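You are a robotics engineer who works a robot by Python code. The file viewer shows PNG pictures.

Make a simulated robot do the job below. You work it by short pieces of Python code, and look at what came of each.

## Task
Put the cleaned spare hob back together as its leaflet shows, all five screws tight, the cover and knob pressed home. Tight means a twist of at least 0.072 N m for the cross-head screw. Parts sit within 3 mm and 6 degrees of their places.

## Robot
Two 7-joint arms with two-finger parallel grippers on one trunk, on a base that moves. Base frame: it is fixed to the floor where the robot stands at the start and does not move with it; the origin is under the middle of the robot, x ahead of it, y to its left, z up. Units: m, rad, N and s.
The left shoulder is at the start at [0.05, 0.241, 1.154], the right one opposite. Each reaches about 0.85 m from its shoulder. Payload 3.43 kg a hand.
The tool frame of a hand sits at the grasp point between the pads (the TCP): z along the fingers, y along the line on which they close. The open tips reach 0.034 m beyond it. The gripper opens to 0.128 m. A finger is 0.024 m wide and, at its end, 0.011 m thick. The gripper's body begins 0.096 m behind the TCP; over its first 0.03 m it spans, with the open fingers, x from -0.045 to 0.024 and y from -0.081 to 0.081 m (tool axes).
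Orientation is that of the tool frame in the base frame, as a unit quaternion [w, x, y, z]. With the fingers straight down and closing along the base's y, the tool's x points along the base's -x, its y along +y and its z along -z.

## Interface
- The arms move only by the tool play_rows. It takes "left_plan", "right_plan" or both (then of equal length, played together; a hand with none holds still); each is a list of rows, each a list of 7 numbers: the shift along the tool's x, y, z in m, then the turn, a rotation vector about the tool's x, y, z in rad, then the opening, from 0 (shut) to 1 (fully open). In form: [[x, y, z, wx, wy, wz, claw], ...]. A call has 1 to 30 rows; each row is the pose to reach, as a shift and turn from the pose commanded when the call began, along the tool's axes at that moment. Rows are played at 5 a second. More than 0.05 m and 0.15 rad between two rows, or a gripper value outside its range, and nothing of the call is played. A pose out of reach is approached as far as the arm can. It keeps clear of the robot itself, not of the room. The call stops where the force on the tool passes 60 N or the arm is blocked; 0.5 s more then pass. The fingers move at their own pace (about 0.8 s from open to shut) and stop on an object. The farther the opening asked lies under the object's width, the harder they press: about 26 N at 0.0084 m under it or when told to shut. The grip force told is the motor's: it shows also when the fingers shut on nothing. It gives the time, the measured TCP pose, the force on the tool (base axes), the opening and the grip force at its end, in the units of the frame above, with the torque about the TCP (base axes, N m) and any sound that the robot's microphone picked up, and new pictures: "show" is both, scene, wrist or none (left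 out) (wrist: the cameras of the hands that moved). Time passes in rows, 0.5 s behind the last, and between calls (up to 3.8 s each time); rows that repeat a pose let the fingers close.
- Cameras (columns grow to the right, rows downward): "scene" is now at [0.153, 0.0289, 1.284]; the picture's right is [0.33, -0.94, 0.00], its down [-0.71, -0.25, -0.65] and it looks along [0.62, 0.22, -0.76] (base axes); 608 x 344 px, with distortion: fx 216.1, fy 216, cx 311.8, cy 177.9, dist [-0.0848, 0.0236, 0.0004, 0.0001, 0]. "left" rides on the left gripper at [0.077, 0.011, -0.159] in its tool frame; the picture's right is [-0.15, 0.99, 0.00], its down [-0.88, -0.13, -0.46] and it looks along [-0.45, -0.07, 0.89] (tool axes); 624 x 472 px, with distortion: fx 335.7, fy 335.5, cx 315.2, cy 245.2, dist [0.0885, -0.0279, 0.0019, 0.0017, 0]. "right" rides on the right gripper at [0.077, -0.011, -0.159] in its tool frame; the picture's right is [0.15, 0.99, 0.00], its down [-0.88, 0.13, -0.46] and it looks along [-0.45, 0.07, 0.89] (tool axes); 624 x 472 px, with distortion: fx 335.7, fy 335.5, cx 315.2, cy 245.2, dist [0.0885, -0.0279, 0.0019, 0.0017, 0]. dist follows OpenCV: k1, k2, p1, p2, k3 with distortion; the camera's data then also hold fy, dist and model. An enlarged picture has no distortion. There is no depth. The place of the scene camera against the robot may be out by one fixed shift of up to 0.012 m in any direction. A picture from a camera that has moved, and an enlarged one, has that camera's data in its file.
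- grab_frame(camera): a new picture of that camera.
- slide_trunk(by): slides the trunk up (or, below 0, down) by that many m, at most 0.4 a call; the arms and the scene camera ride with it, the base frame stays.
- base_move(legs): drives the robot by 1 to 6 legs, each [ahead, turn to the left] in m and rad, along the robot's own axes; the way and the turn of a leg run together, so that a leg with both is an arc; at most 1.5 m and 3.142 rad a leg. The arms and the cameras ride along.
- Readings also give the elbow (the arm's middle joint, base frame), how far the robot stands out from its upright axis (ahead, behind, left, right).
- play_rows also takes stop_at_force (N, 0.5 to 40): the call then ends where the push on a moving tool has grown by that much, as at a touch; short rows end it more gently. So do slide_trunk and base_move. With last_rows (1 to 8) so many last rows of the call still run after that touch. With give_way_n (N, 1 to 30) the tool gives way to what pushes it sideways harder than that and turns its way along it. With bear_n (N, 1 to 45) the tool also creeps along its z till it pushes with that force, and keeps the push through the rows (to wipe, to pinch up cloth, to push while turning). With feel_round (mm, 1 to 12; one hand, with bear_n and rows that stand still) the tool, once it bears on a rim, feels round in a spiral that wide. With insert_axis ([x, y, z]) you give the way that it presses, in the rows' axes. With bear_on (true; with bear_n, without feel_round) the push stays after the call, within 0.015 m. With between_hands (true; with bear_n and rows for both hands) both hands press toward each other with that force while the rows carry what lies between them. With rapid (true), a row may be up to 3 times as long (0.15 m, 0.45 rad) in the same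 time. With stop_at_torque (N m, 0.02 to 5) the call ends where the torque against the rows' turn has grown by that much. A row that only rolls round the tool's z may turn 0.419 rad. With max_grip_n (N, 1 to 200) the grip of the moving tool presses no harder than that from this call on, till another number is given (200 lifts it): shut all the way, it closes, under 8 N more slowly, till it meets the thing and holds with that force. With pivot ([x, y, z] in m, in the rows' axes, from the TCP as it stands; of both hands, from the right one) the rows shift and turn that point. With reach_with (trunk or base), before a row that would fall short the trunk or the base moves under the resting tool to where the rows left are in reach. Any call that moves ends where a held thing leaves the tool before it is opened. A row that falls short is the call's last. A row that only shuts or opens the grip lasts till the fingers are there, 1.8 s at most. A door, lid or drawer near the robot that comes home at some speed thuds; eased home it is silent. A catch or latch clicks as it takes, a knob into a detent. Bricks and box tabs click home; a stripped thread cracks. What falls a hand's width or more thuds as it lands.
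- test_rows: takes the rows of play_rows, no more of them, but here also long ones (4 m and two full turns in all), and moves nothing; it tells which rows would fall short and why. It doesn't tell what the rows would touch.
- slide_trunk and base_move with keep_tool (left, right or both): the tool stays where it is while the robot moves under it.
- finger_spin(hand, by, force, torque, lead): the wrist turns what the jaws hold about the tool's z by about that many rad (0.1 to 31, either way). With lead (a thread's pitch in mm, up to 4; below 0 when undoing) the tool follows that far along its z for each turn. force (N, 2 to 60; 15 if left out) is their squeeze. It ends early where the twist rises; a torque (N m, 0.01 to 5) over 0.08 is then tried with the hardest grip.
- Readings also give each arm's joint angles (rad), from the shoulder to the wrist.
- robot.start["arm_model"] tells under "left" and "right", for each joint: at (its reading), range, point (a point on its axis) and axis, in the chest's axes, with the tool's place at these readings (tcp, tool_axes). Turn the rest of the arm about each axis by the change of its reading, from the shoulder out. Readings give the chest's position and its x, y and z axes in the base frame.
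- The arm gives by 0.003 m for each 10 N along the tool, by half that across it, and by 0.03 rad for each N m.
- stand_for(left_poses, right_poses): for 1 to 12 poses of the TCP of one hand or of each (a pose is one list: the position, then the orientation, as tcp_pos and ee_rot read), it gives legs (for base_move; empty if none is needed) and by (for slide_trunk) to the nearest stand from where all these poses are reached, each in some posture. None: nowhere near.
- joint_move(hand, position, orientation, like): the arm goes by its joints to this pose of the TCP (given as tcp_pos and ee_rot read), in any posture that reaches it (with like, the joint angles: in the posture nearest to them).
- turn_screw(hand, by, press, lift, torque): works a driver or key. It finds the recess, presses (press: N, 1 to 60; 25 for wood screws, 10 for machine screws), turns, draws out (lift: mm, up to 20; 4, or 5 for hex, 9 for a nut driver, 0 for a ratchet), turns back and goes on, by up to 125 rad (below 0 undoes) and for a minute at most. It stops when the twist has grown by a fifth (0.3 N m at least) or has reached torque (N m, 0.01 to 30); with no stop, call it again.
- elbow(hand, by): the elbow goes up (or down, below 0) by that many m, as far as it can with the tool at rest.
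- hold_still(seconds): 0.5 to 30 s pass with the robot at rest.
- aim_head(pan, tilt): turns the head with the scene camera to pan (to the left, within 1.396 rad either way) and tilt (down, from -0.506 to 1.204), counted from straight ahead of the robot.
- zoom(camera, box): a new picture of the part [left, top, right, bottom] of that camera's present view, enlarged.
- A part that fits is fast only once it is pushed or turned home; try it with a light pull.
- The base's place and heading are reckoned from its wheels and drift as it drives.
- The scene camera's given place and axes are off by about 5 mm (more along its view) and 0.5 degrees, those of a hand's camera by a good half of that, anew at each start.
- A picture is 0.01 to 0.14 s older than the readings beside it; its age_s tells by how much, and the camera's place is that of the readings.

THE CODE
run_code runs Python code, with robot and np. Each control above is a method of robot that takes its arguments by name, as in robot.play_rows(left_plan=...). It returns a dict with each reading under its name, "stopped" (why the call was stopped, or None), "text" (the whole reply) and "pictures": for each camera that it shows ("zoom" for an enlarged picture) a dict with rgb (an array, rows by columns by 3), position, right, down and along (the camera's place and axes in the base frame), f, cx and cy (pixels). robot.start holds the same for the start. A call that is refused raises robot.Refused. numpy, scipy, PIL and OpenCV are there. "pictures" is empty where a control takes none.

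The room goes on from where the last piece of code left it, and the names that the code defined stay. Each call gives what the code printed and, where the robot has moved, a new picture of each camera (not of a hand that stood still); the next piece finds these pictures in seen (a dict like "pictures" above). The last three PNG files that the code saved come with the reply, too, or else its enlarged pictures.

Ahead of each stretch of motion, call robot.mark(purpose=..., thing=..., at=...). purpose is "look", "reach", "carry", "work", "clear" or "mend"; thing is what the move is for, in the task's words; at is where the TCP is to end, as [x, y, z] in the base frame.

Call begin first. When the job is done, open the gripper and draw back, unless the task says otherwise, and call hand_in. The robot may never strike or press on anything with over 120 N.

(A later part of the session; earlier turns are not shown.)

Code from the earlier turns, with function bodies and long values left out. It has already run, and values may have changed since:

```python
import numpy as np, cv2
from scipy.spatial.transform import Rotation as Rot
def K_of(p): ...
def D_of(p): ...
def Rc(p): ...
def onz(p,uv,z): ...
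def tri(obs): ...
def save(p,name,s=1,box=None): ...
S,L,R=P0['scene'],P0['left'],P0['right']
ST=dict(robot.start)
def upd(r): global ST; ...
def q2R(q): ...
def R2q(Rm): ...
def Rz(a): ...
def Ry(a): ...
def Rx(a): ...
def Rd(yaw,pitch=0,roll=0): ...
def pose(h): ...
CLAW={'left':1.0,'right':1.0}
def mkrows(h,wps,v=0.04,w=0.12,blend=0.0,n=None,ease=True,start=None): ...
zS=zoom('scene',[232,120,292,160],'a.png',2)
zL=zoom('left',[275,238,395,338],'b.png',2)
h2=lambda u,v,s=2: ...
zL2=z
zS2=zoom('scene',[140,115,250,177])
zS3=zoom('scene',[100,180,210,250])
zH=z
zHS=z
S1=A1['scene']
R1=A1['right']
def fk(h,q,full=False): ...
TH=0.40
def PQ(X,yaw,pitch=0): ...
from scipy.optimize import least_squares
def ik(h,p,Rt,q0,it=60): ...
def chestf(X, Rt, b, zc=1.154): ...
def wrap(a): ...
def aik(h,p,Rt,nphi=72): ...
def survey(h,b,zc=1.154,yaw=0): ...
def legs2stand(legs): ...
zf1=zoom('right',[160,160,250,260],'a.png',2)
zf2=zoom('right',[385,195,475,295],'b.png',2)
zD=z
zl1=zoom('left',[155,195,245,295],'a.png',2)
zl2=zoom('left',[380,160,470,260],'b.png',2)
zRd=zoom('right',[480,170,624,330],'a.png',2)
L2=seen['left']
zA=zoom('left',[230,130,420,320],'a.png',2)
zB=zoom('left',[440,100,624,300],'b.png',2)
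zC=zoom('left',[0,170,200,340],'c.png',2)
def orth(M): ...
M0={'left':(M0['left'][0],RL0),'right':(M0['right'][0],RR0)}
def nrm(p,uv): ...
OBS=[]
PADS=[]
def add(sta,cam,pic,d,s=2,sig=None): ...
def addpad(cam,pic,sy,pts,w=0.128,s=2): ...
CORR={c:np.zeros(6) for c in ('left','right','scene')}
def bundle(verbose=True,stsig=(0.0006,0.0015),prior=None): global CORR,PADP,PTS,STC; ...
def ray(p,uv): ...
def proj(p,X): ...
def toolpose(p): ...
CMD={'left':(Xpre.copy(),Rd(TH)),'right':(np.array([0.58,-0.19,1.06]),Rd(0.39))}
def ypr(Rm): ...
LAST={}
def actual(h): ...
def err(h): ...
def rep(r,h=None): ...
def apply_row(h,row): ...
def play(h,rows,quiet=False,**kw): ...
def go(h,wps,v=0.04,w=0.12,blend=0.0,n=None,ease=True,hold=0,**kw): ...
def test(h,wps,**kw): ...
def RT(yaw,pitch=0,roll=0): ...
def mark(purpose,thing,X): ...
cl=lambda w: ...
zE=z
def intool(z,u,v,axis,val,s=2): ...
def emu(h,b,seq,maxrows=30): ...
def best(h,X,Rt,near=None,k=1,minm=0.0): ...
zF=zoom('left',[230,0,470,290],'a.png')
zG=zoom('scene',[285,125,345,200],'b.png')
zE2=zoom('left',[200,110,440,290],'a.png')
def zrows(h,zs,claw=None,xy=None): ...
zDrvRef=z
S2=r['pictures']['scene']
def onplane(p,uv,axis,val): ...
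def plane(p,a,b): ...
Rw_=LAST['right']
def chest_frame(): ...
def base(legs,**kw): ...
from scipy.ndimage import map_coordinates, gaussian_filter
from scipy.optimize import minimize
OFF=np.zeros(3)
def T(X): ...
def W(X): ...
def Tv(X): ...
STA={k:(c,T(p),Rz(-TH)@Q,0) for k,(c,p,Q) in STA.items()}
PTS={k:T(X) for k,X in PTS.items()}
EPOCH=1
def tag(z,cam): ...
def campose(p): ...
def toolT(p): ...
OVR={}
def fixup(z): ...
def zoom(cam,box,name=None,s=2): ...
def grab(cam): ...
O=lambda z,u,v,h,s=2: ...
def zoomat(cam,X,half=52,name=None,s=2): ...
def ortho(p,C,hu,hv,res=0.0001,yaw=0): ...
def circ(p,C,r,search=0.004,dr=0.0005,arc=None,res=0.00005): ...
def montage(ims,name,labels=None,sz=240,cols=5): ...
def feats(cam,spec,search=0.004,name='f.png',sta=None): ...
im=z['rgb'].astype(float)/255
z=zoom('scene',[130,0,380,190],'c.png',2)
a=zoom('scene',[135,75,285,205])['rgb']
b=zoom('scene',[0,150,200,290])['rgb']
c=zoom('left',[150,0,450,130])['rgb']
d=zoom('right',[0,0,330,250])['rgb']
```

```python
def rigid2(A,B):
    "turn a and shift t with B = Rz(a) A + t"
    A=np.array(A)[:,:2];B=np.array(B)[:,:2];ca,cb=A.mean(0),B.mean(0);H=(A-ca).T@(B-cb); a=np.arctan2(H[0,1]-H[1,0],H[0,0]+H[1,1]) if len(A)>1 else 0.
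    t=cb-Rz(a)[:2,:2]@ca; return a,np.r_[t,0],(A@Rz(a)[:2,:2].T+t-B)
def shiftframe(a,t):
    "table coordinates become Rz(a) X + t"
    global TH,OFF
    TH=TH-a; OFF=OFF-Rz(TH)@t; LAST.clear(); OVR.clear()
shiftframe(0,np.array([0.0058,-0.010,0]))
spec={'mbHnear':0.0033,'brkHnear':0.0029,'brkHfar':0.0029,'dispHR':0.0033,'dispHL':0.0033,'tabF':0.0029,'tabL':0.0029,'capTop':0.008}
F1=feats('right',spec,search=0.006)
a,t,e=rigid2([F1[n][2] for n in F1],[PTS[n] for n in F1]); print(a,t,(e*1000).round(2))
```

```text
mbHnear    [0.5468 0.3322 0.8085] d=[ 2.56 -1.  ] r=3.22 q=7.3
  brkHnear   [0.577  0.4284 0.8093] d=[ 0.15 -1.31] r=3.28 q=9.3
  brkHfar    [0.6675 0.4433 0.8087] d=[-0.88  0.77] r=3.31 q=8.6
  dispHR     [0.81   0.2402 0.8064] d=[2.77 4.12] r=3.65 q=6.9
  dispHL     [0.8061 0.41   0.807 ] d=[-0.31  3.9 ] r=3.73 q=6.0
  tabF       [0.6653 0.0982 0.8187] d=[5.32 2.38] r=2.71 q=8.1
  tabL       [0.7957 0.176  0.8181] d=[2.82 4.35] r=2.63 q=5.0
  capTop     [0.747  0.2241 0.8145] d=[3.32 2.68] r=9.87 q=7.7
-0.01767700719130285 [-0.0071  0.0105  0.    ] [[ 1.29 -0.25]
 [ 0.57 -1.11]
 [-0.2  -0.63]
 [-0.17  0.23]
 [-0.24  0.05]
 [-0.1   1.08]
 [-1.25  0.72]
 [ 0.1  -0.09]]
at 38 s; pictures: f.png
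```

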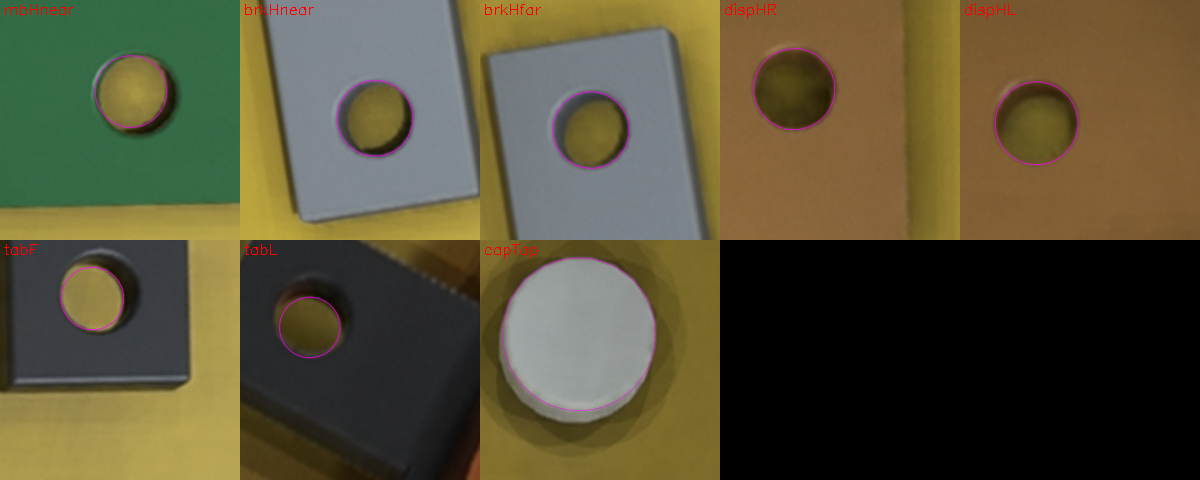

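```python
shiftframe(a,t)
spec={'mbHnear':0.0037,'brkHnear':0.0033,'brkHfar':0.0033,'dispHR':0.0037,'dispHL':0.0037,'tabF':0.0033,'tabL':0.0033,'capTop':0.0099}
_c=circ
def circ(p,C,r,search=0.004,dr=0.00025,arc=None,res=0.00005): return _c(p,C,r,search,dr,arc,res)
F1=feats('right',spec,search=0.003,name=None)
def add(sta,cam,pic,d,s=2,sig=None):
    if sta not in STA: STA[sta]=(cam,pic['P'],pic['Q'],pic['ep'])
    for n,uv in d.items(): OBS.append((sta,n,nrm(pic,h2(*uv,s)),(sig or 2.0)/s/pic['f']))
def addF(sta,F,sig=0.0006):
    for n,(z,uv,X) in F.items():
        if sta not in STA: STA[sta]=(z['cam'],z['P'],z['Q'],z['ep'])
        OBS.append((sta,n,nrm(z,uv),sig))
addF('R2',F1)
add('L3','left',zE,{'covFR':(834,418),'covFRi':(1081,350)}); add('L4','left',zF,{'covFR':(666,473),'covFRi':(772,425),'fuseC':(796,573),'tabR':(1042,793)})
add('L5','left',zE2,{'covFR':(758,153),'covFRi':(1010,61)}); add('L6','left',zDrvRef,{'covFR':(712,272),'covFRi':(887,209),'fuseC':(844,529)})
addpad('left',zE,-1,[(421,478),None],0.0334);addpad('left',zE,1,[(735,433),None],0.0334)
def bundle(verbose=True,stsig=(0.0008,0.002)):
    global CORR,STC,PADP,EPC
    cams=['left','right','scene']; stas=[s for s in STA]; cnt={}
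    for o in OBS: cnt.setdefault(o[1],set()).add(o[0])
    names=sorted(n for n in cnt if len(cnt[n])>1); ob=[o for o in OBS if o[1] in names]; X0=[]
    for n in names:
        A=np.eye(3)*1e-6;b=1e-6*PTS.get(n,np.array([0.6,0,0.81]))
        for o in ob:
            if o[1]==n:
                _,p,Q,_=STA[o[0]]; d=Q@np.r_[o[2],1];d/=np.linalg.norm(d);M=np.eye(3)-np.outer(d,d);A+=M;b=b+M@p
        X0.append(PTS.get(n,np.linalg.solve(A,b)))
    si=np.array([stas.index(o[0]) for o in ob]);pi=np.array([names.index(o[1]) for o in ob]);xn=np.array([o[2] for o in ob]);sg=np.array([o[3] for o in ob])
    ci=np.array([cams.index(STA[s][0]) for s in stas]);SP=np.array([STA[s][1] for s in stas]);SR=np.array([STA[s][2] for s in stas]);ei=np.array([STA[s][3] for s in stas])
    ns=len(stas);ne=ei.max()+1; i1=18+6*ns;i2=i1+3*ne; c0=np.array([0.6,0,0])
    def un(x): return x[:18].reshape(3,6),x[18:i1].reshape(ns,6),x[i1:i2].reshape(ne,3),x[i2:-3].reshape(-1,3),x[-3:]
    def f(x,only=False):
        C,Sx,E,X,pp=un(x); Re=Rot.from_rotvec(np.c_[np.zeros((ns,2)),E[ei,2]]).as_matrix()
        Q=Rot.from_rotvec(Sx[:,3:]).as_matrix()@Re@SR; P=np.einsum('nij,nj->ni',Re,SP-c0)+c0+np.c_[E[ei,:2],np.zeros(ns)]+Sx[:,:3]
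        P=P+np.einsum('nij,nj->ni',Q,C[ci,:3]); Q=Q@Rot.from_rotvec(C[ci,3:]).as_matrix()
        Y=np.einsum('nji,nj->ni',Q[si],X[pi]-P[si]); r=(Y[:,:2]/Y[:,2:]-xn)/sg[:,None]; rp=[]
        for cam,sx,sy,hw,u in PADS:
            c=C[cams.index(cam)];t,Q0=M0[cam]; Yp=(Q0@Rot.from_rotvec(c[3:]).as_matrix()).T@(np.array([sx*(0.012+pp[0]),sy*(hw+pp[1]),0.034+pp[2]])-t-Q0@c[:3])
            rp+=list((Yp[:2]/Yp[2]-u)/0.0012)
        if only: return r,np.array(rp)
        es=np.tile([0.004,0.004,0.008],(ne,1)); es[0]=1e-5
        pr=np.r_[(C[:2]/([0.002]*3+[0.005]*3)).ravel(),C[2]/([0.006]*3+[0.009]*3),(Sx/([stsig[0]]*3+[stsig[1]]*3)).ravel(),(E/es).ravel(),(pp-[0,0.0005,0])/[0.0007,0.0007,0.0005]]
        return np.r_[r.ravel(),rp,pr]
    x0=np.r_[np.concatenate([CORR[c] for c in cams]),np.zeros(i2-18),np.ravel(X0),np.zeros(3)]
    s=least_squares(f,x0,loss='soft_l1',f_scale=2,x_scale=0.001,max_nfev=30); C,Sx,EPC,X,PADP=un(s.x)
    CORR={c:C[i] for i,c in enumerate(cams)}; PTS.update(zip(names,X)); STC=dict(zip(stas,Sx))
    r,rp=f(s.x,True); sd=np.sqrt(np.diag(np.linalg.inv(s.jac.T@s.jac)))
    if verbose:
        for i,c in enumerate(cams): print(c,'corr',(C[i]*1000).round(2),'sd',(sd[6*i:6*i+6]*1000).round(1))
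        print('pad',(PADP*1000).round(2),'pad rms %.2f'%np.sqrt((rp**2).mean()),'rms %.2f'%np.sqrt((r**2).mean()),'epochs',(EPC[1:]*1000).round(1).tolist())
        for o,e in zip(ob,r):
            if np.abs(e).max()>2.5: print('  out',o[0],o[1],e.round(1))
        print({k:(STC[k]*1000).round(1).tolist() for k in stas[-5:]})
bundle()
for n in spec: print(n,PTS[n])
def view(p,C,hu,hv,name,res=None,step=0.01,yaw=0,marks=None):
    C=np.array(C,float); res=res or max(2*hu/900,2*hv/1200); im=ortho(p,C,hu,hv,res,yaw).copy()
    for a in np.arange(np.ceil((C[0]-hu)/step),(C[0]+hu)/step)*step:
        y=int((C[0]+hu-a)/res); cv2.line(im,(0,y),(14,y),(255,0,255),1); cv2.putText(im,'%d'%round(a*1000),(16,y+4),0,0.45,(255,0,255),1)
        for b in np.arange(np.ceil((C[1]-hv)/step),(C[1]+hv)/step)*step: cv2.drawMarker(im,(int((C[1]+hv-b)/res),y),(0,255,255),cv2.MARKER_CROSS,5,1)
    for b in np.arange(np.ceil((C[1]-hv)/step),(C[1]+hv)/step)*step:
        x=int((C[1]+hv-b)/res); cv2.line(im,(x,0),(x,12),(255,0,255),1); cv2.putText(im,'%d'%round(b*1000),(x-14,26),0,0.45,(255,0,255),1)
    if name: save(im,name)
    return im
zb=zoomat('right',[0.62,0.37,0.81],half=125); zTray2=zb
view(zb,[0.64,0.365,0.8075],0.115,0.11,'a.png');
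```

```text
mbHnear    [0.5452 0.3323 0.8085] d=[ 0.92 -0.83] r=3.51 q=7.1
  brkHnear   [0.5774 0.4286 0.8093] d=[ 0.57 -1.11] r=3.27 q=9.1
  brkHfar    [0.6682 0.4419 0.8087] d=[-0.18 -0.57] r=3.30 q=8.5
  dispHR     [0.807  0.2363 0.8064] d=[-0.21  0.18] r=3.64 q=6.4
  dispHL     [0.8062 0.4062 0.807 ] d=[-0.23  0.05] r=3.75 q=6.1
  tabF       [0.6604 0.0962 0.8187] d=[0.4  0.41] r=3.39 q=7.6
  tabL       [0.7926 0.1721 0.8181] d=[-0.34  0.46] r=3.37 q=4.5
  capTop     [0.7438 0.2213 0.8145] d=[ 0.2  -0.04] r=9.86 q=7.7
left corr [ 1.17 -1.5   1.22 -2.68 -1.55  2.82] sd [0.5 0.6 0.8 2.9 2.3 1.5]
right corr [ 0.65 -0.76 -2.3   3.32 -4.55 -4.16] sd [0.6 0.6 0.8 2.8 2.4 1.7]
scene corr [ 4.78  0.29 -9.9  -1.19  4.62  5.68] sd [2.  2.7 1.5 4.2 3.1 2.7]
pad [-0.21  1.25  0.04] pad rms 0.54 rms 0.28 epochs [[-0.6, 0.7, -1.9]]
{'R2': [-0.0, 0.0, 0.4, -0.4, -0.1, -0.2], 'L3': [0.1, -0.1, -0.1, -0.1, -0.0, 0.0], 'L4': [0.1, 0.0, 0.1, -0.0, -0.2, 0.6], 'L5': [-0.3, 0.8, 0.0, 1.0, 0.3, 0.3], 'L6': [-0.0, -0.0, -0.3, -0.2, 0.3, -0.1]}
mbHnear [0.5448 0.333  0.8074]
brkHnear [0.5776 0.4298 0.8079]
brkHfar [0.669  0.4428 0.8076]
dispHR [0.8077 0.2355 0.8064]
dispHL [0.8078 0.4065 0.8059]
tabF [0.66   0.0951 0.8189]
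tabL [0.7932 0.171  0.8182]
capTop [0.7441 0.2208 0.8146]
at 38 s; pictures: a.png
```

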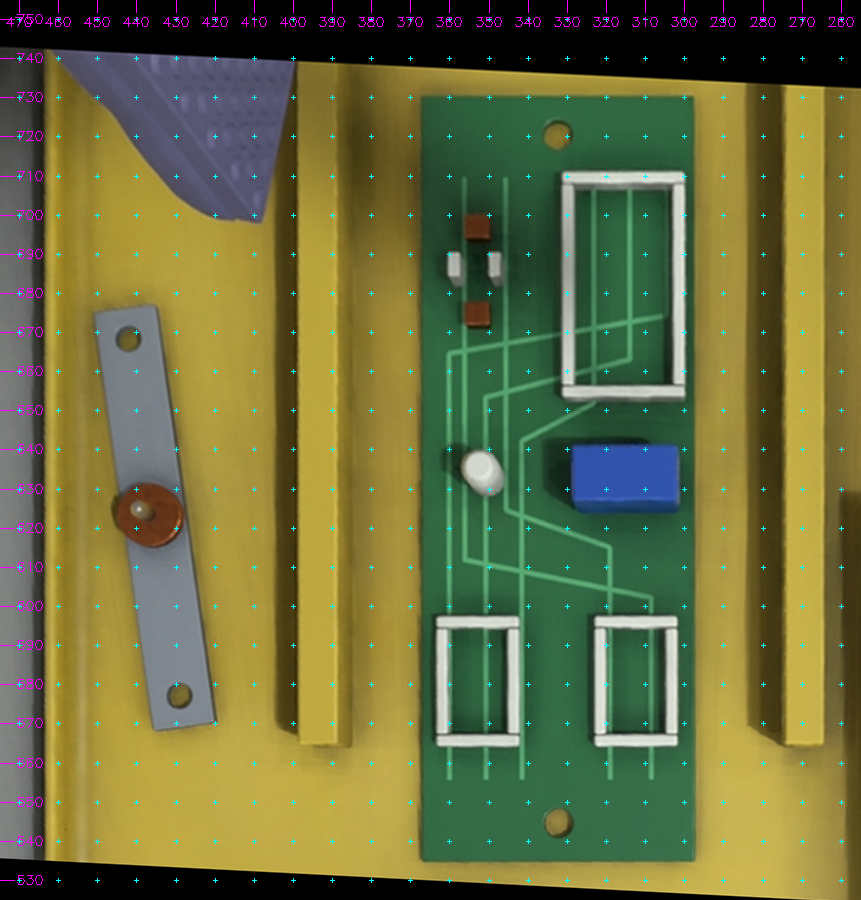

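```python
zp=zoom('right',[460,160,624,330]); zq=zoom('left',[150,0,450,130])
ob=[(zp,(288,347)),(zp,(350,280)),(zp,(440,207)),(zp,(520,167)),(zp,(620,140)),(zq,(309,113)),(zq,(532,74)),(zq,(420,80)),(zq,(420,112)),(S1,(71,131)),(S1,(100,142)),(S1,(125,102))]
s=least_squares(lambda x:[np.linalg.norm(onz(p,uv,x[2])[:2]-x[:2])-x[3] for p,uv in ob],[0.8,0.6,0.93,0.13]); print('pot',s.x,s.fun.round(3))
def est(h):
    "mean of the camera's and the reading's tool pose, base frame"
    z=grab(h); z['t']=ST['t']; LAST[h]=z; p1,R1_=toolpose(z); p2,R2_=pose(h)
    hd=ST['robot x, y, heading'][2]; Cx=np.array(ST['chest axes']).T; p3,R3=fk(h,ST[h+'_joint angles']); p3=Cx@p3+ST['chest position']
    return (p1+p2)/2,Rot.from_matrix([R1_,R2_,orth(Cx@R3)]).mean().as_matrix()
actual=est
def err(h):
    p,Rm=est(h); e=p-CMD[h][0]; a=Rot.from_matrix(Rm@CMD[h][1].T).as_rotvec()
    print('  %s at %s ypr %s err mm %s mrad %s q %s'%(h,T(p),ypr(Rz(-TH)@Rm).round(3),(Tv(e)*1000).round(1),(Tv(a)*1000).round(0),np.round(ST[h+'_joint angles'],2)))
    return e,a
def rep(r,h=None):
    for hh in ([h] if h else ['left','right']):
        print(hh,'F',Tv(ST[hh+'_ft_force']).round(1),'M',Tv(ST[hh+'_moment']).round(2),'w',ST[hh+'_gripper_width'],'g',ST[hh+'_grasp_force'])
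    known=('t:','left_','right_','trunk travel','robot x','stands out','chest','head pan','left joints allow','right joints allow')
    print('  t',r.get('t'),'|',' / '.join(l for l in r['text'].split('\n') if not l.startswith(known)))
def resync(h):
    p,Rm=est(h); y=Rot.from_matrix(Rm@CMD[h][1].T).as_rotvec()[2]; CMD[h]=(p,Rz(y)@CMD[h][1])
resync('right'); resync('left')
Xb=(PTS['brkHnear']+PTS['brkHfar'])/2; d=PTS['brkHfar']-PTS['brkHnear']; yb=np.arctan2(d[1],d[0]); print(Xb,yb,np.linalg.norm(d))
```

```text
pot [0.7899 0.5902 0.9004 0.1246] [-0.002 -0.002  0.001  0.002  0.001  0.001 -0.001  0.004  0.003 -0.001 -0.005 -0.002]
[0.6233 0.4363 0.8078] 0.14073366483674948 0.09233912415599682
at 38 s; pictures: 158_zoom.png, 159_zoom.png
```

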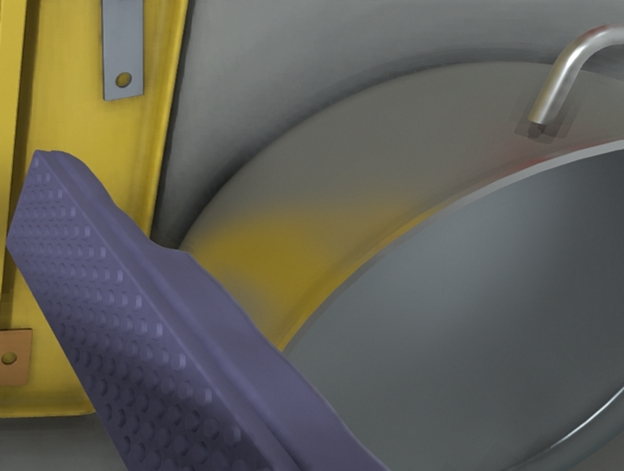

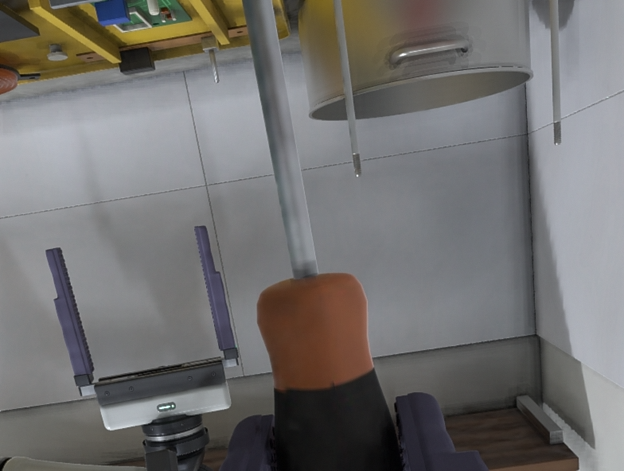

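```python
def play(h,rows,quiet=False,**kw):
    c0=CMD[h]; r=upd(robot.play_rows(**{h+'_plan':rows},**kw)); apply_row(h,rows[-1])
    if not quiet: rep(r,h)
    if r['stopped'] and 'as much as was asked' in r['stopped'] and not kw.get('last_rows'):
        import re; k=int(re.search(r'row (\d+)',r['stopped']).group(1))-1; p,_=est(h)
        P=[c0[0]]+[c0[0]+c0[1]@np.array(x[:3]) for x in rows]; d=P[k+1]-P[k]
        if np.linalg.norm(d)>1e-6: d/=np.linalg.norm(d); CMD[h]=(P[k]+d*((p-P[k])@d),c0[1]@Rot.from_rotvec(rows[k][3:6]).as_matrix()); CLAW[h]=rows[k][6]
    elif r['stopped']: CMD[h]=est(h)
    elif any(k in kw for k in('bear_n','give_way_n')): CMD[h]=(est(h)[0],CMD[h][1])
    if not quiet: err(h)
    return r
def gt(h,wps,**kw): return go(h,[(None if w[0] is None else W(w[0]),w[1],None if len(w)<3 or w[2] is None else cl(w[2])) for w in wps],**kw)
def tt(h,wps,**kw): return test(h,[(None if w[0] is None else W(w[0]),w[1],None) for w in wps],**kw)
def cmdT(h): return T(CMD[h][0])
wps=[([Xb[0],Xb[1],0.92],RT(yb),0.022),([Xb[0],Xb[1],0.862],None)]
tt('right',wps)
r=gt('right',wps,blend=0.03,v=0.035)
z=zoomat('right',Xb,half=115,name='a.png')
F=feats('right',{'brkHnear':0.0033,'brkHfar':0.0033},name=None,search=0.003)
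```

```text
every row is in reach
right F [-0.1  0.6  0.7] M [0.03 0.02 0.04] w 0.0222 g 0.0
  t 39.8 | 
  right at [0.6235 0.437  0.863 ] ypr [ 0.138  0.003 -0.001] err mm [0.3 0.7 1. ] mrad [-1. -3. -3.] q [ 1.62  0.68 -1.84  1.13  1.7  -1.37  1.4 ]
  brkHnear   [0.5761 0.4289 0.8079] d=[-1.45 -0.91] r=3.27 q=9.0
  brkHfar    [0.6674 0.4419 0.8076] d=[-1.57 -0.92] r=3.31 q=8.8
at 40 s; pictures: scene, right, a.png
```

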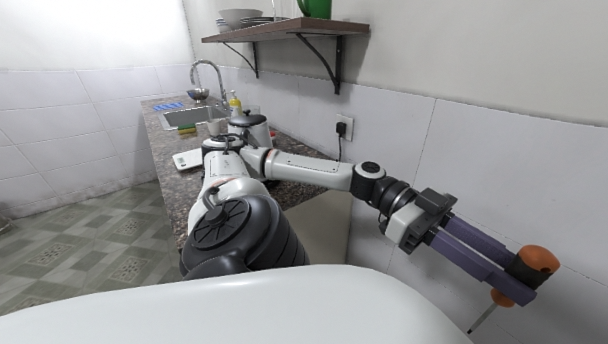

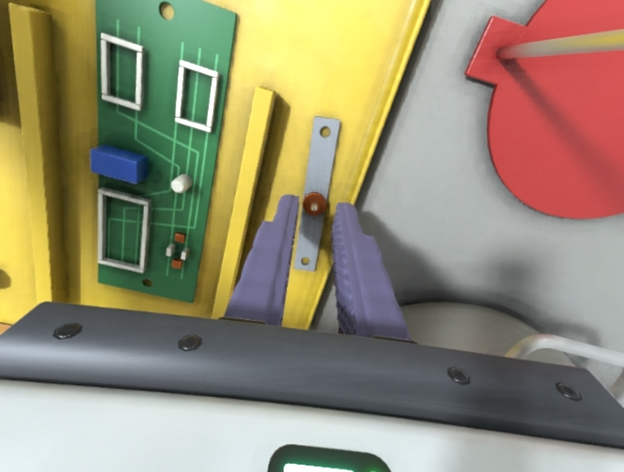

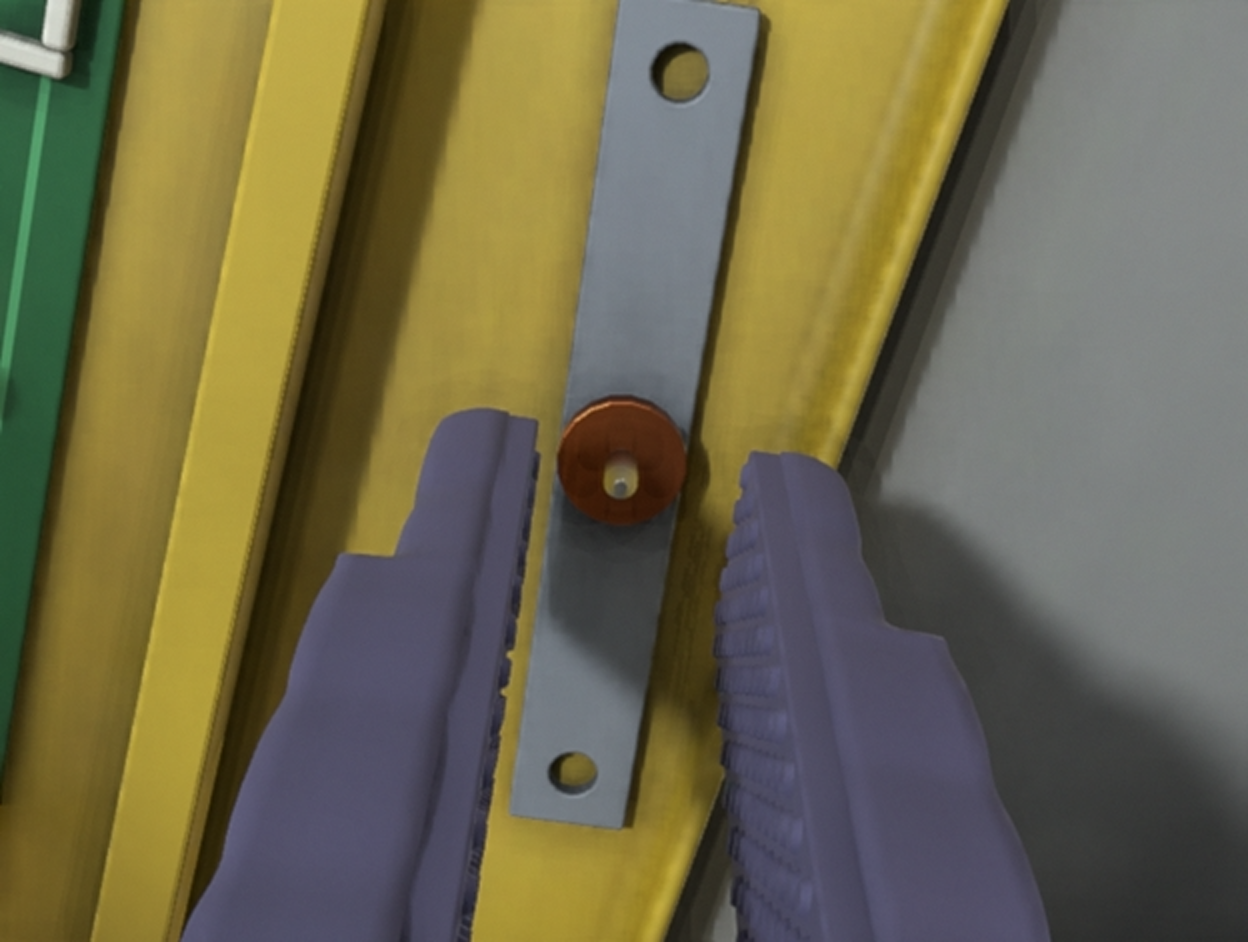

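```python
PTS['mbHfar']=np.array([0.721,0.333,0.8074])
F.update(feats('right',{'mbHnear':0.0037,'mbHfar':0.0037},name='f.png',search=0.003)); addF('R3',F)
addpad('right',z,-1,[(537,419),None],0.0222); addpad('right',z,1,[(751,453),None],0.0222)
def delta(h):
    z=grab(h); p,Rm=toolT(z); return p-cmdT(h), ypr(Rm)[0]-ypr(Rz(-TH)@CMD[h][1])[0]
dl,dy=delta('right'); print('delta',dl*1000,dy)
Xs=(F['brkHnear'][2]+F['brkHfar'][2])/2; d=F['brkHfar'][2]-F['brkHnear'][2]; ys=np.arctan2(d[1],d[0]); print(Xs,ys)
print('rim',O(z,838,468,0.815),O(z,790,420,0.805))
def touch(h,X,Rm=None,zc=None,f=3,pre=0.004,over=0.003,step=0.001,claw=None):
    "down to X (table); slow over the last millimetres, till the tool feels something"
    X=np.array(X,float); c=None if claw is None else cl(claw)
    rows=mkrows(h,[(W(X+[0,0,pre+min(0.012,max(0,(cmdT(h)[2]-X[2]-pre)/2))]),Rm,c),(W(X+[0,0,pre]),None,None)],v=0.005,w=0.05,ease=False,start=CMD[h])
    p,R0=CMD[h]
    for dz in np.arange(pre-step,-over-1e-6,-step): rows.append([float(a) for a in R0.T@(W(X+[0,0,dz])-p)]+rows[-1][3:])
    return play(h,rows,stop_at_force=f)
r=touch('right',[Xs[0]-dl[0],Xs[1]-dl[1],0.8385],RT(ys-dy),claw=None)
```

```text
mbHnear    [0.5437 0.3322 0.8074] d=[-1.13 -0.83] r=3.91 q=8.0
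  mbHfar     [0.7192 0.3328 0.8074] d=[-1.83 -0.22] r=3.50 q=6.4
delta [-0.2106  0.6396  0.8313] -0.0016920427855002806
[0.6218 0.4354 0.8078] 0.140858420195121
rim [0.6133 0.4601 0.815 ] [0.6123 0.4545 0.805 ]
right F [ 0.5 -1.1  1.5] M [-0.02  0.02  0.  ] w 0.0219 g 0.0
  t 41.3 | stopped in row 5 (right hand): the force on the tool changed by as much as was asked; the commanded pose now lies on the row's line, as far along as the tool got
  right at [0.6223 0.435  0.848 ] ypr [ 0.138  0.003 -0.001] err mm [0.4 0.2 0. ] mrad [-0. -3. -5.] q [ 1.6   0.68 -1.86  1.14  1.71 -1.33  1.4 ]
at 41 s; pictures: scene, right, f.png
```

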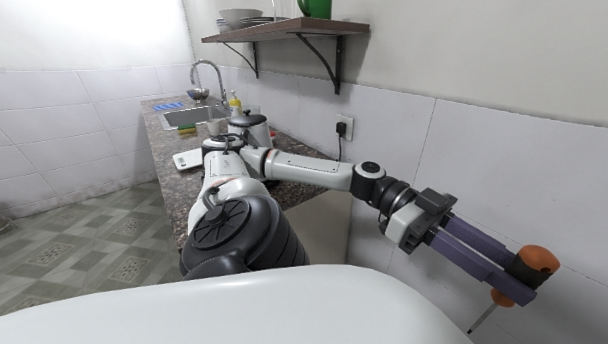

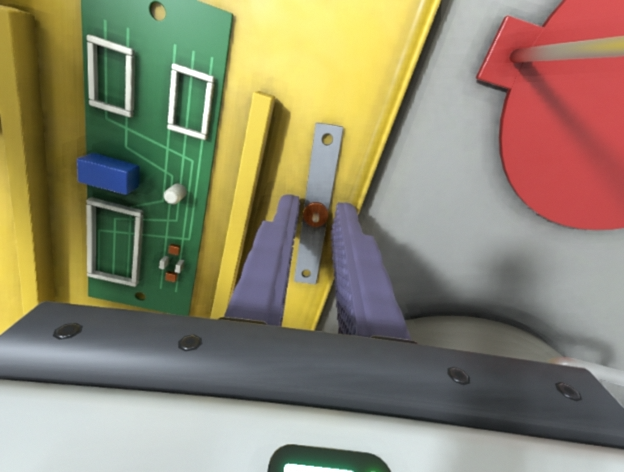

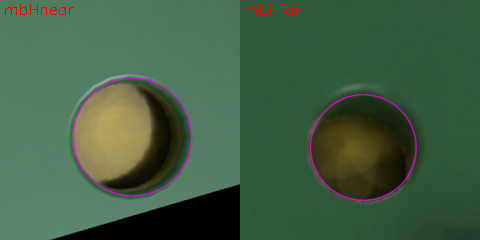

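```python
z=zoomat('right',Xs+[0,0.006,0],half=60,name='a.png')
F=feats('right',{'brkHnear':0.0033,'brkHfar':0.0033},name=None,search=0.003); addF('R4',F)
p,Rm=toolT(z); print('holes in tool',[(Rm.T@(F[n][2]-p)*1000).round(2) for n in F])
print(delta('right'))
```

```text
brkHnear   [0.5765 0.4276 0.8079] d=[-1.1  -2.24] r=3.28 q=9.1
  brkHfar    [0.6679 0.4407 0.8076] d=[-1.09 -2.12] r=3.32 q=8.4
holes in tool [array([45.98, -0.3 , 40.46]), array([-46.38,  -0.  ,  41.18])]
(array([-0.0002, -0.0005,  0.0006]), np.float64(-0.0037365701457338085))
at 41 s; pictures: a.png
```

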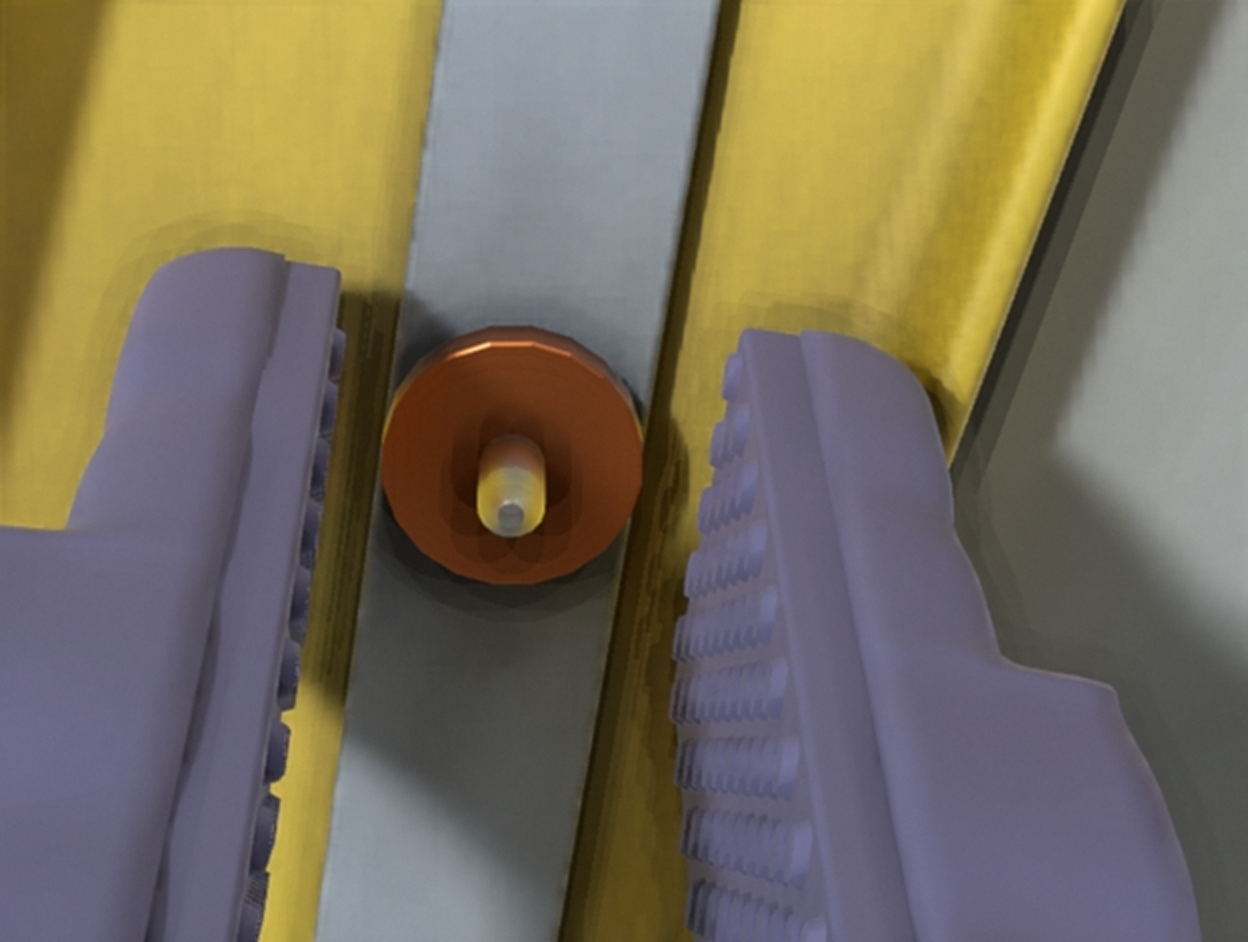

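```python
p,Rm=CMD['right']; X=T(p+Rm@[0.007,-0.0019,0]); 
rows=[[0.004,-0.0014,-0.0003,0,0,0,CLAW['right']],[0.007,-0.0019,0.0,0,0,0,CLAW['right']]]+[[0.007,-0.0019,dz,0,0,0,CLAW['right']] for dz in (0.003,0.0055,0.007,0.008,0.009,0.010,0.011,0.012)]
r=play('right',rows,stop_at_force=3)
z=zoomat('right',Xs+[0,0.006,0],half=60,name='a.png',s=1)
```

```text
right F [-0.7  0.5  0. ] M [ 0.   -0.02  0.02] w 0.0222 g 0.1
  t 44.0 | stopped in row 10 (right hand): the force on the tool changed by as much as was asked; the commanded pose now lies on the row's line, as far along as the tool got
  right at [0.6143 0.4325 0.8381] ypr [ 0.139  0.003 -0.002] err mm [-1.   0.6  0. ] mrad [-1. -3. -4.] q [ 1.59  0.68 -1.86  1.17  1.69 -1.32  1.43]
at 44 s; pictures: scene, right, a.png
```

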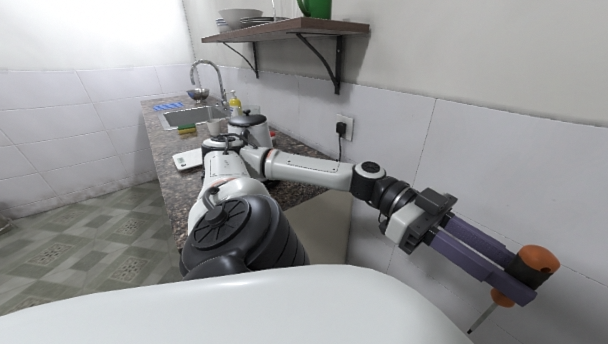

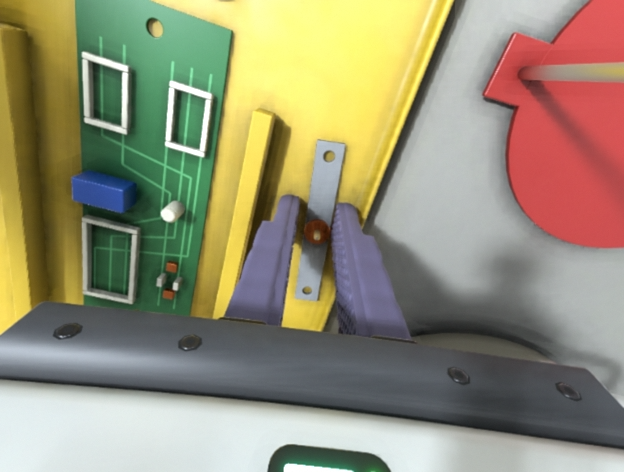

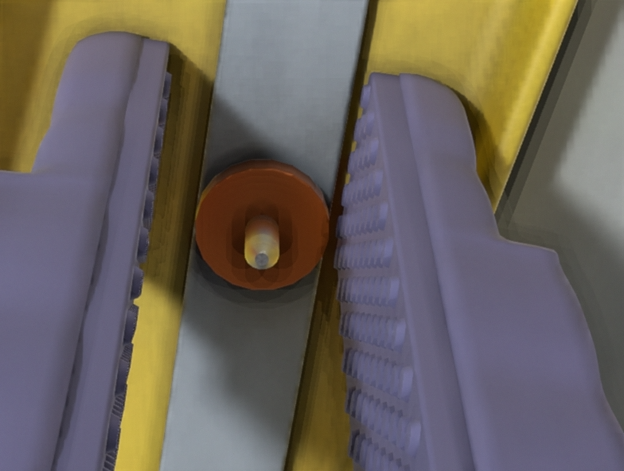

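```python
def griplift(h,dz0=0.0003,top=0.93,**kw):
    z0=cmdT(h)[2]+dz0; zs=[z0+0.002,z0+0.008]
    while zs[-1]<top-1e-6: zs.append(min(top,zs[-1]+min(0.04,2*(zs[-1]-zs[-2]))))
    return play(h,zrows(h,[z0],claw=0.0)+zrows(h,[z0],claw=0.0)+zrows(h,zs,claw=0.0),**kw)
mark('carry','fan bracket',W([0.675,-0.408,0.85]))
r=griplift('right',top=0.93)
z=zoom('right',[230,120,400,320],'a.png',1)
```

```text
right F [ 0.8  0.2 -0.9] M [-0.02 -0.04 -0.03] w 0.015 g 26.1
  t 46.5 | 
  right at [0.6142 0.4314 0.9292] ypr [ 0.138  0.002 -0.002] err mm [-1.1 -0.5 -0.8] mrad [-1. -2. -5.] q [ 1.74  0.71 -1.83  1.21  1.74 -1.49  1.44]
at 46 s; pictures: scene, right, a.png
```

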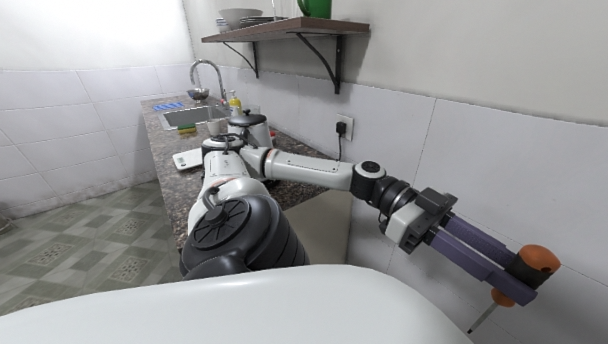

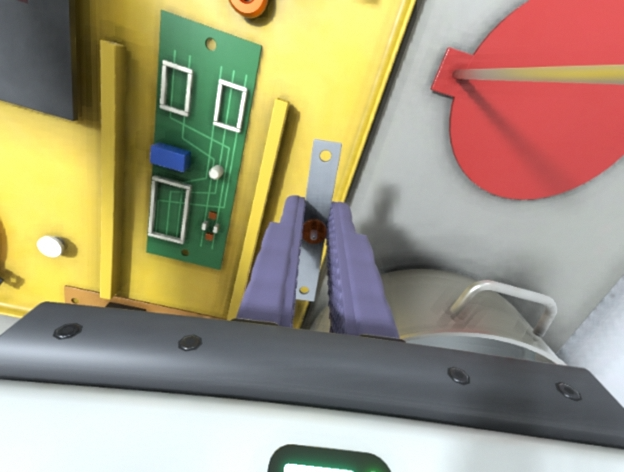

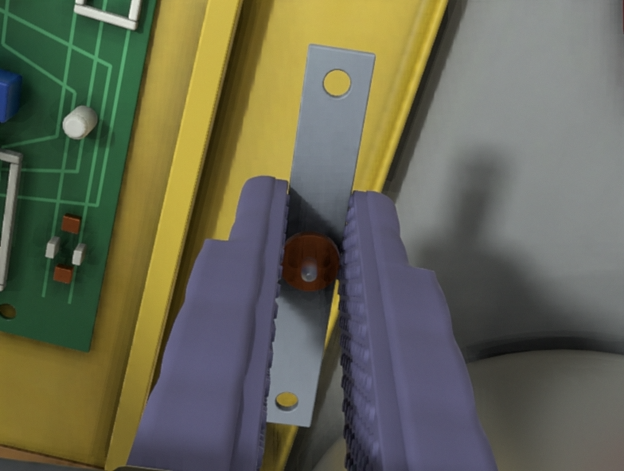

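```python
def held(h,spec,search=0.004,name=None):
    "circles on the held part: name -> (place in the tool, radius); gives their places in the tool"
    z=grab(h); p,Rm=toolT(z); F=feats(h,{n:(p+Rm@np.array(s[0]),s[1]) for n,s in spec.items()},search=search,name=name)
    out={n:Rm.T@(F[n][2]-p) for n in F}; print({n:(v*1000).round(2).tolist() for n,v in out.items()}); return out
HB=held('right',{'a':([0.039,0,0.0314],0.0033),'b':([-0.053,0,0.0314],0.0033)})
def base(legs,**kw):
    global EPOCH
    p0,Q0=chest_frame(); r=upd(robot.base_move(legs=legs,**kw)); p1,Q1=chest_frame(); EPOCH+=1
    for h in CMD: CMD[h]=(p1+Q1@Q0.T@(CMD[h][0]-p0),Q1@Q0.T@CMD[h][1]); resync(h)
    rep(r); print('stand',T(p1),ST['robot x, y, heading'][2]-TH,ST['chest position']); err('right'); return r
print('heading now',ST['robot x, y, heading'][2]-TH)
r=base([[0.0,float(0.60-(ST['robot x, y, heading'][2]-TH))]])
r=upd(robot.aim_head(pan=-1.1,tilt=0.75))
yh=0.053
wps=[([0.68,-0.2,0.93],RT(0.9)),([0.675,-0.415,0.925],RT(yh+np.pi/2))]
tt('right',wps,blend=0.05)
```

```text
a          [0.5757 0.4258 0.8975] d=[ 0.36 -0.3 ] r=3.04 q=9.6
  b          [0.6675 0.4388 0.8976] d=[1.01 0.  ] r=3.38 q=7.8
{'a': [38.68, -0.35, 31.4], 'b': [-54.0, -0.13, 31.4]}
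heading now 1.095322992808697
left F [ 0.1 -0.3 -0.3] M [0.02 0.02 0.  ] w 0.033 g 25.9
right F [-0.2  1.  -0.5] M [-0.03 -0.01  0.02] w 0.015 g 26.3
  t 48.4 | 
stand [0.0812 0.0639 0.    ] 0.601322992808697 [0.05, 0.0927, 1.1477]
  right at [0.7265 0.1299 0.9299] ypr [-0.363 -0.001  0.003] err mm [0. 0. 0.] mrad [ 3.  0. -0.] q [ 1.74  0.71 -1.82  1.2   1.74 -1.49  1.43]
every row is in reach
at 51 s; pictures: scene, right, left, 190_zoom.png, 191_zoom.png
```

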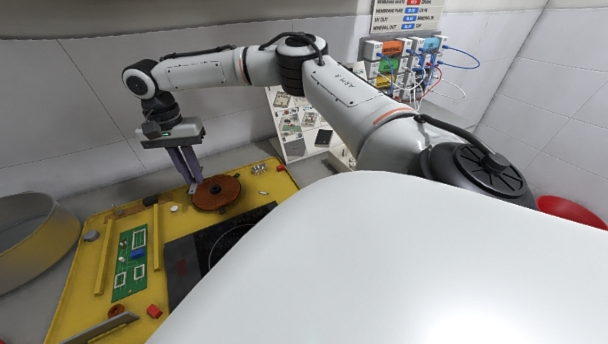

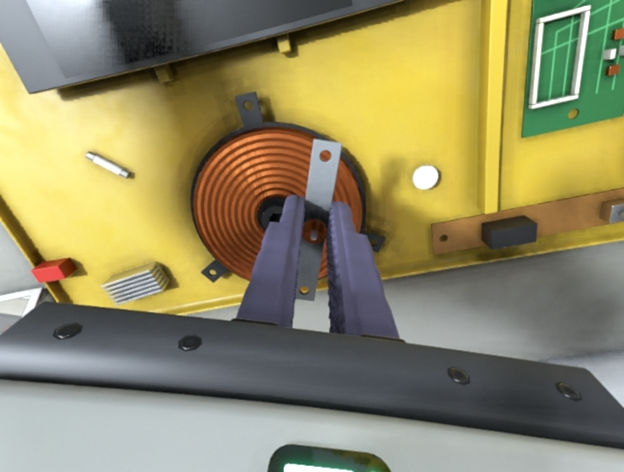

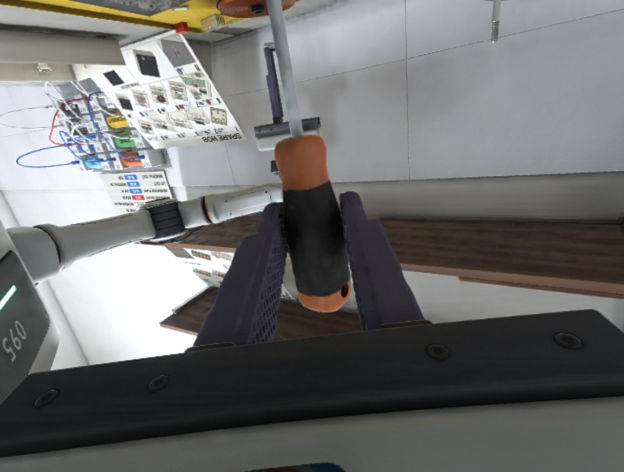

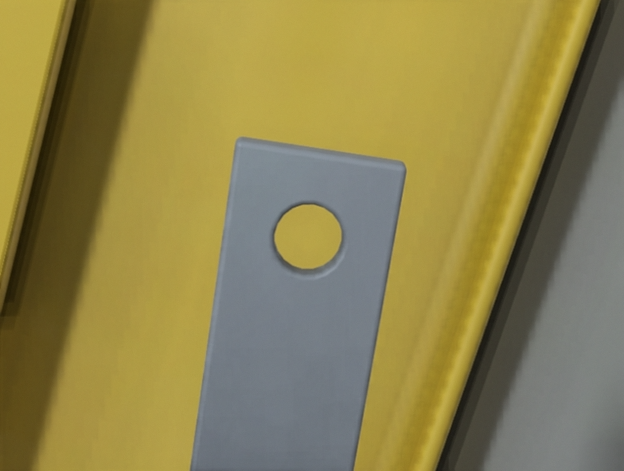

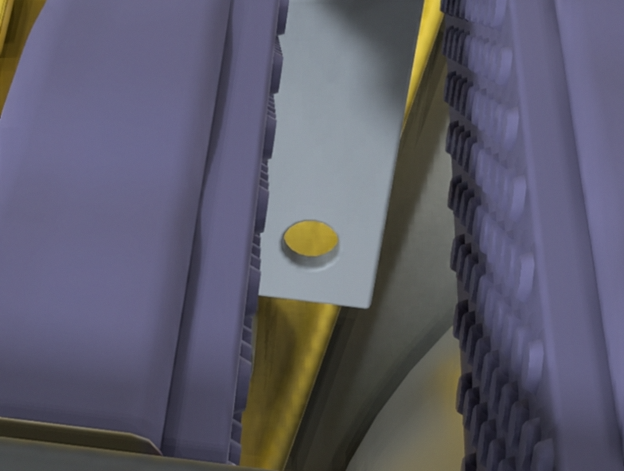

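```python
RAD={'mbHnear':0.0037,'mbHfar':0.0037,'dispHR':0.0037,'dispHL':0.0037,'tabF':0.0033,'tabL':0.0033,'tabR':0.0033,'capTop':0.0099}
def register(cam,names,search=0.012,name='f.png'):
    F=feats(cam,{n:RAD[n] for n in names},search=search,name=name)
    a,t,e=rigid2([F[n][2] for n in F],[PTS[n] for n in F]); print('turn',a,'res',(e*1000).round(2).tolist()); return a,t,np.abs(e).max()
a,t,e=register('right',['tabF','tabR','capTop','dispHR','mbHfar'],search=0.011)
assert e<0.002
shiftframe(a,t)
F=feats('right',{n:RAD[n] for n in ['tabF','tabR','capTop','dispHR','mbHfar']},search=0.002,name=None); addF('R5',F)
zR5=zoomat('right',[0.73,-0.06,0.81],half=90,name='a.png')
r=gt('right',wps,blend=0.05)
```

```text
tabF       [0.6592 0.092  0.8189] d=[-0.8  -3.06] r=3.34 q=6.4
  tabR       [0.7922 0.0141 0.8186] d=[-0.19 -3.96] r=3.38 q=7.8
  capTop     [0.7438 0.2182 0.8146] d=[-0.26 -2.52] r=9.97 q=10.4
  dispHR     [0.8081 0.2328 0.8064] d=[ 0.34 -2.72] r=3.65 q=6.9
  mbHfar     [0.7212 0.3303 0.8074] d=[ 0.2  -2.74] r=3.73 q=6.3
turn 0.002205517381382532 res [[-0.47, -0.25], [0.31, -0.85], [-0.21, 0.48], [0.36, 0.42], [0.0, 0.21]]
  tabF       [0.6595 0.0948 0.8189] d=[-0.47 -0.31] r=3.32 q=6.3
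  tabR       [0.7927 0.0172 0.8186] d=[ 0.25 -0.81] r=3.37 q=7.6
  capTop     [0.7439 0.2212 0.8146] d=[-0.22  0.45] r=9.97 q=10.0
  dispHR     [0.808  0.2358 0.8064] d=[0.31 0.37] r=3.65 q=6.9
  mbHfar     [0.721  0.3332 0.8074] d=[0.03 0.21] r=3.74 q=6.6
right F [-0.1  0.6 -0.8] M [-0.04  0.05 -0.02] w 0.015 g 25.7
  t 55.1 | 
  right at [ 0.6757 -0.4158  0.9236] ypr [1.624 0.001 0.003] err mm [ 0.7 -0.8 -1.4] mrad [ 0.  3. -2.] q [ 1.87  1.85 -1.7   1.24  1.44 -1.69 -1.64]
at 55 s; pictures: scene, right, f.png, a.png
```

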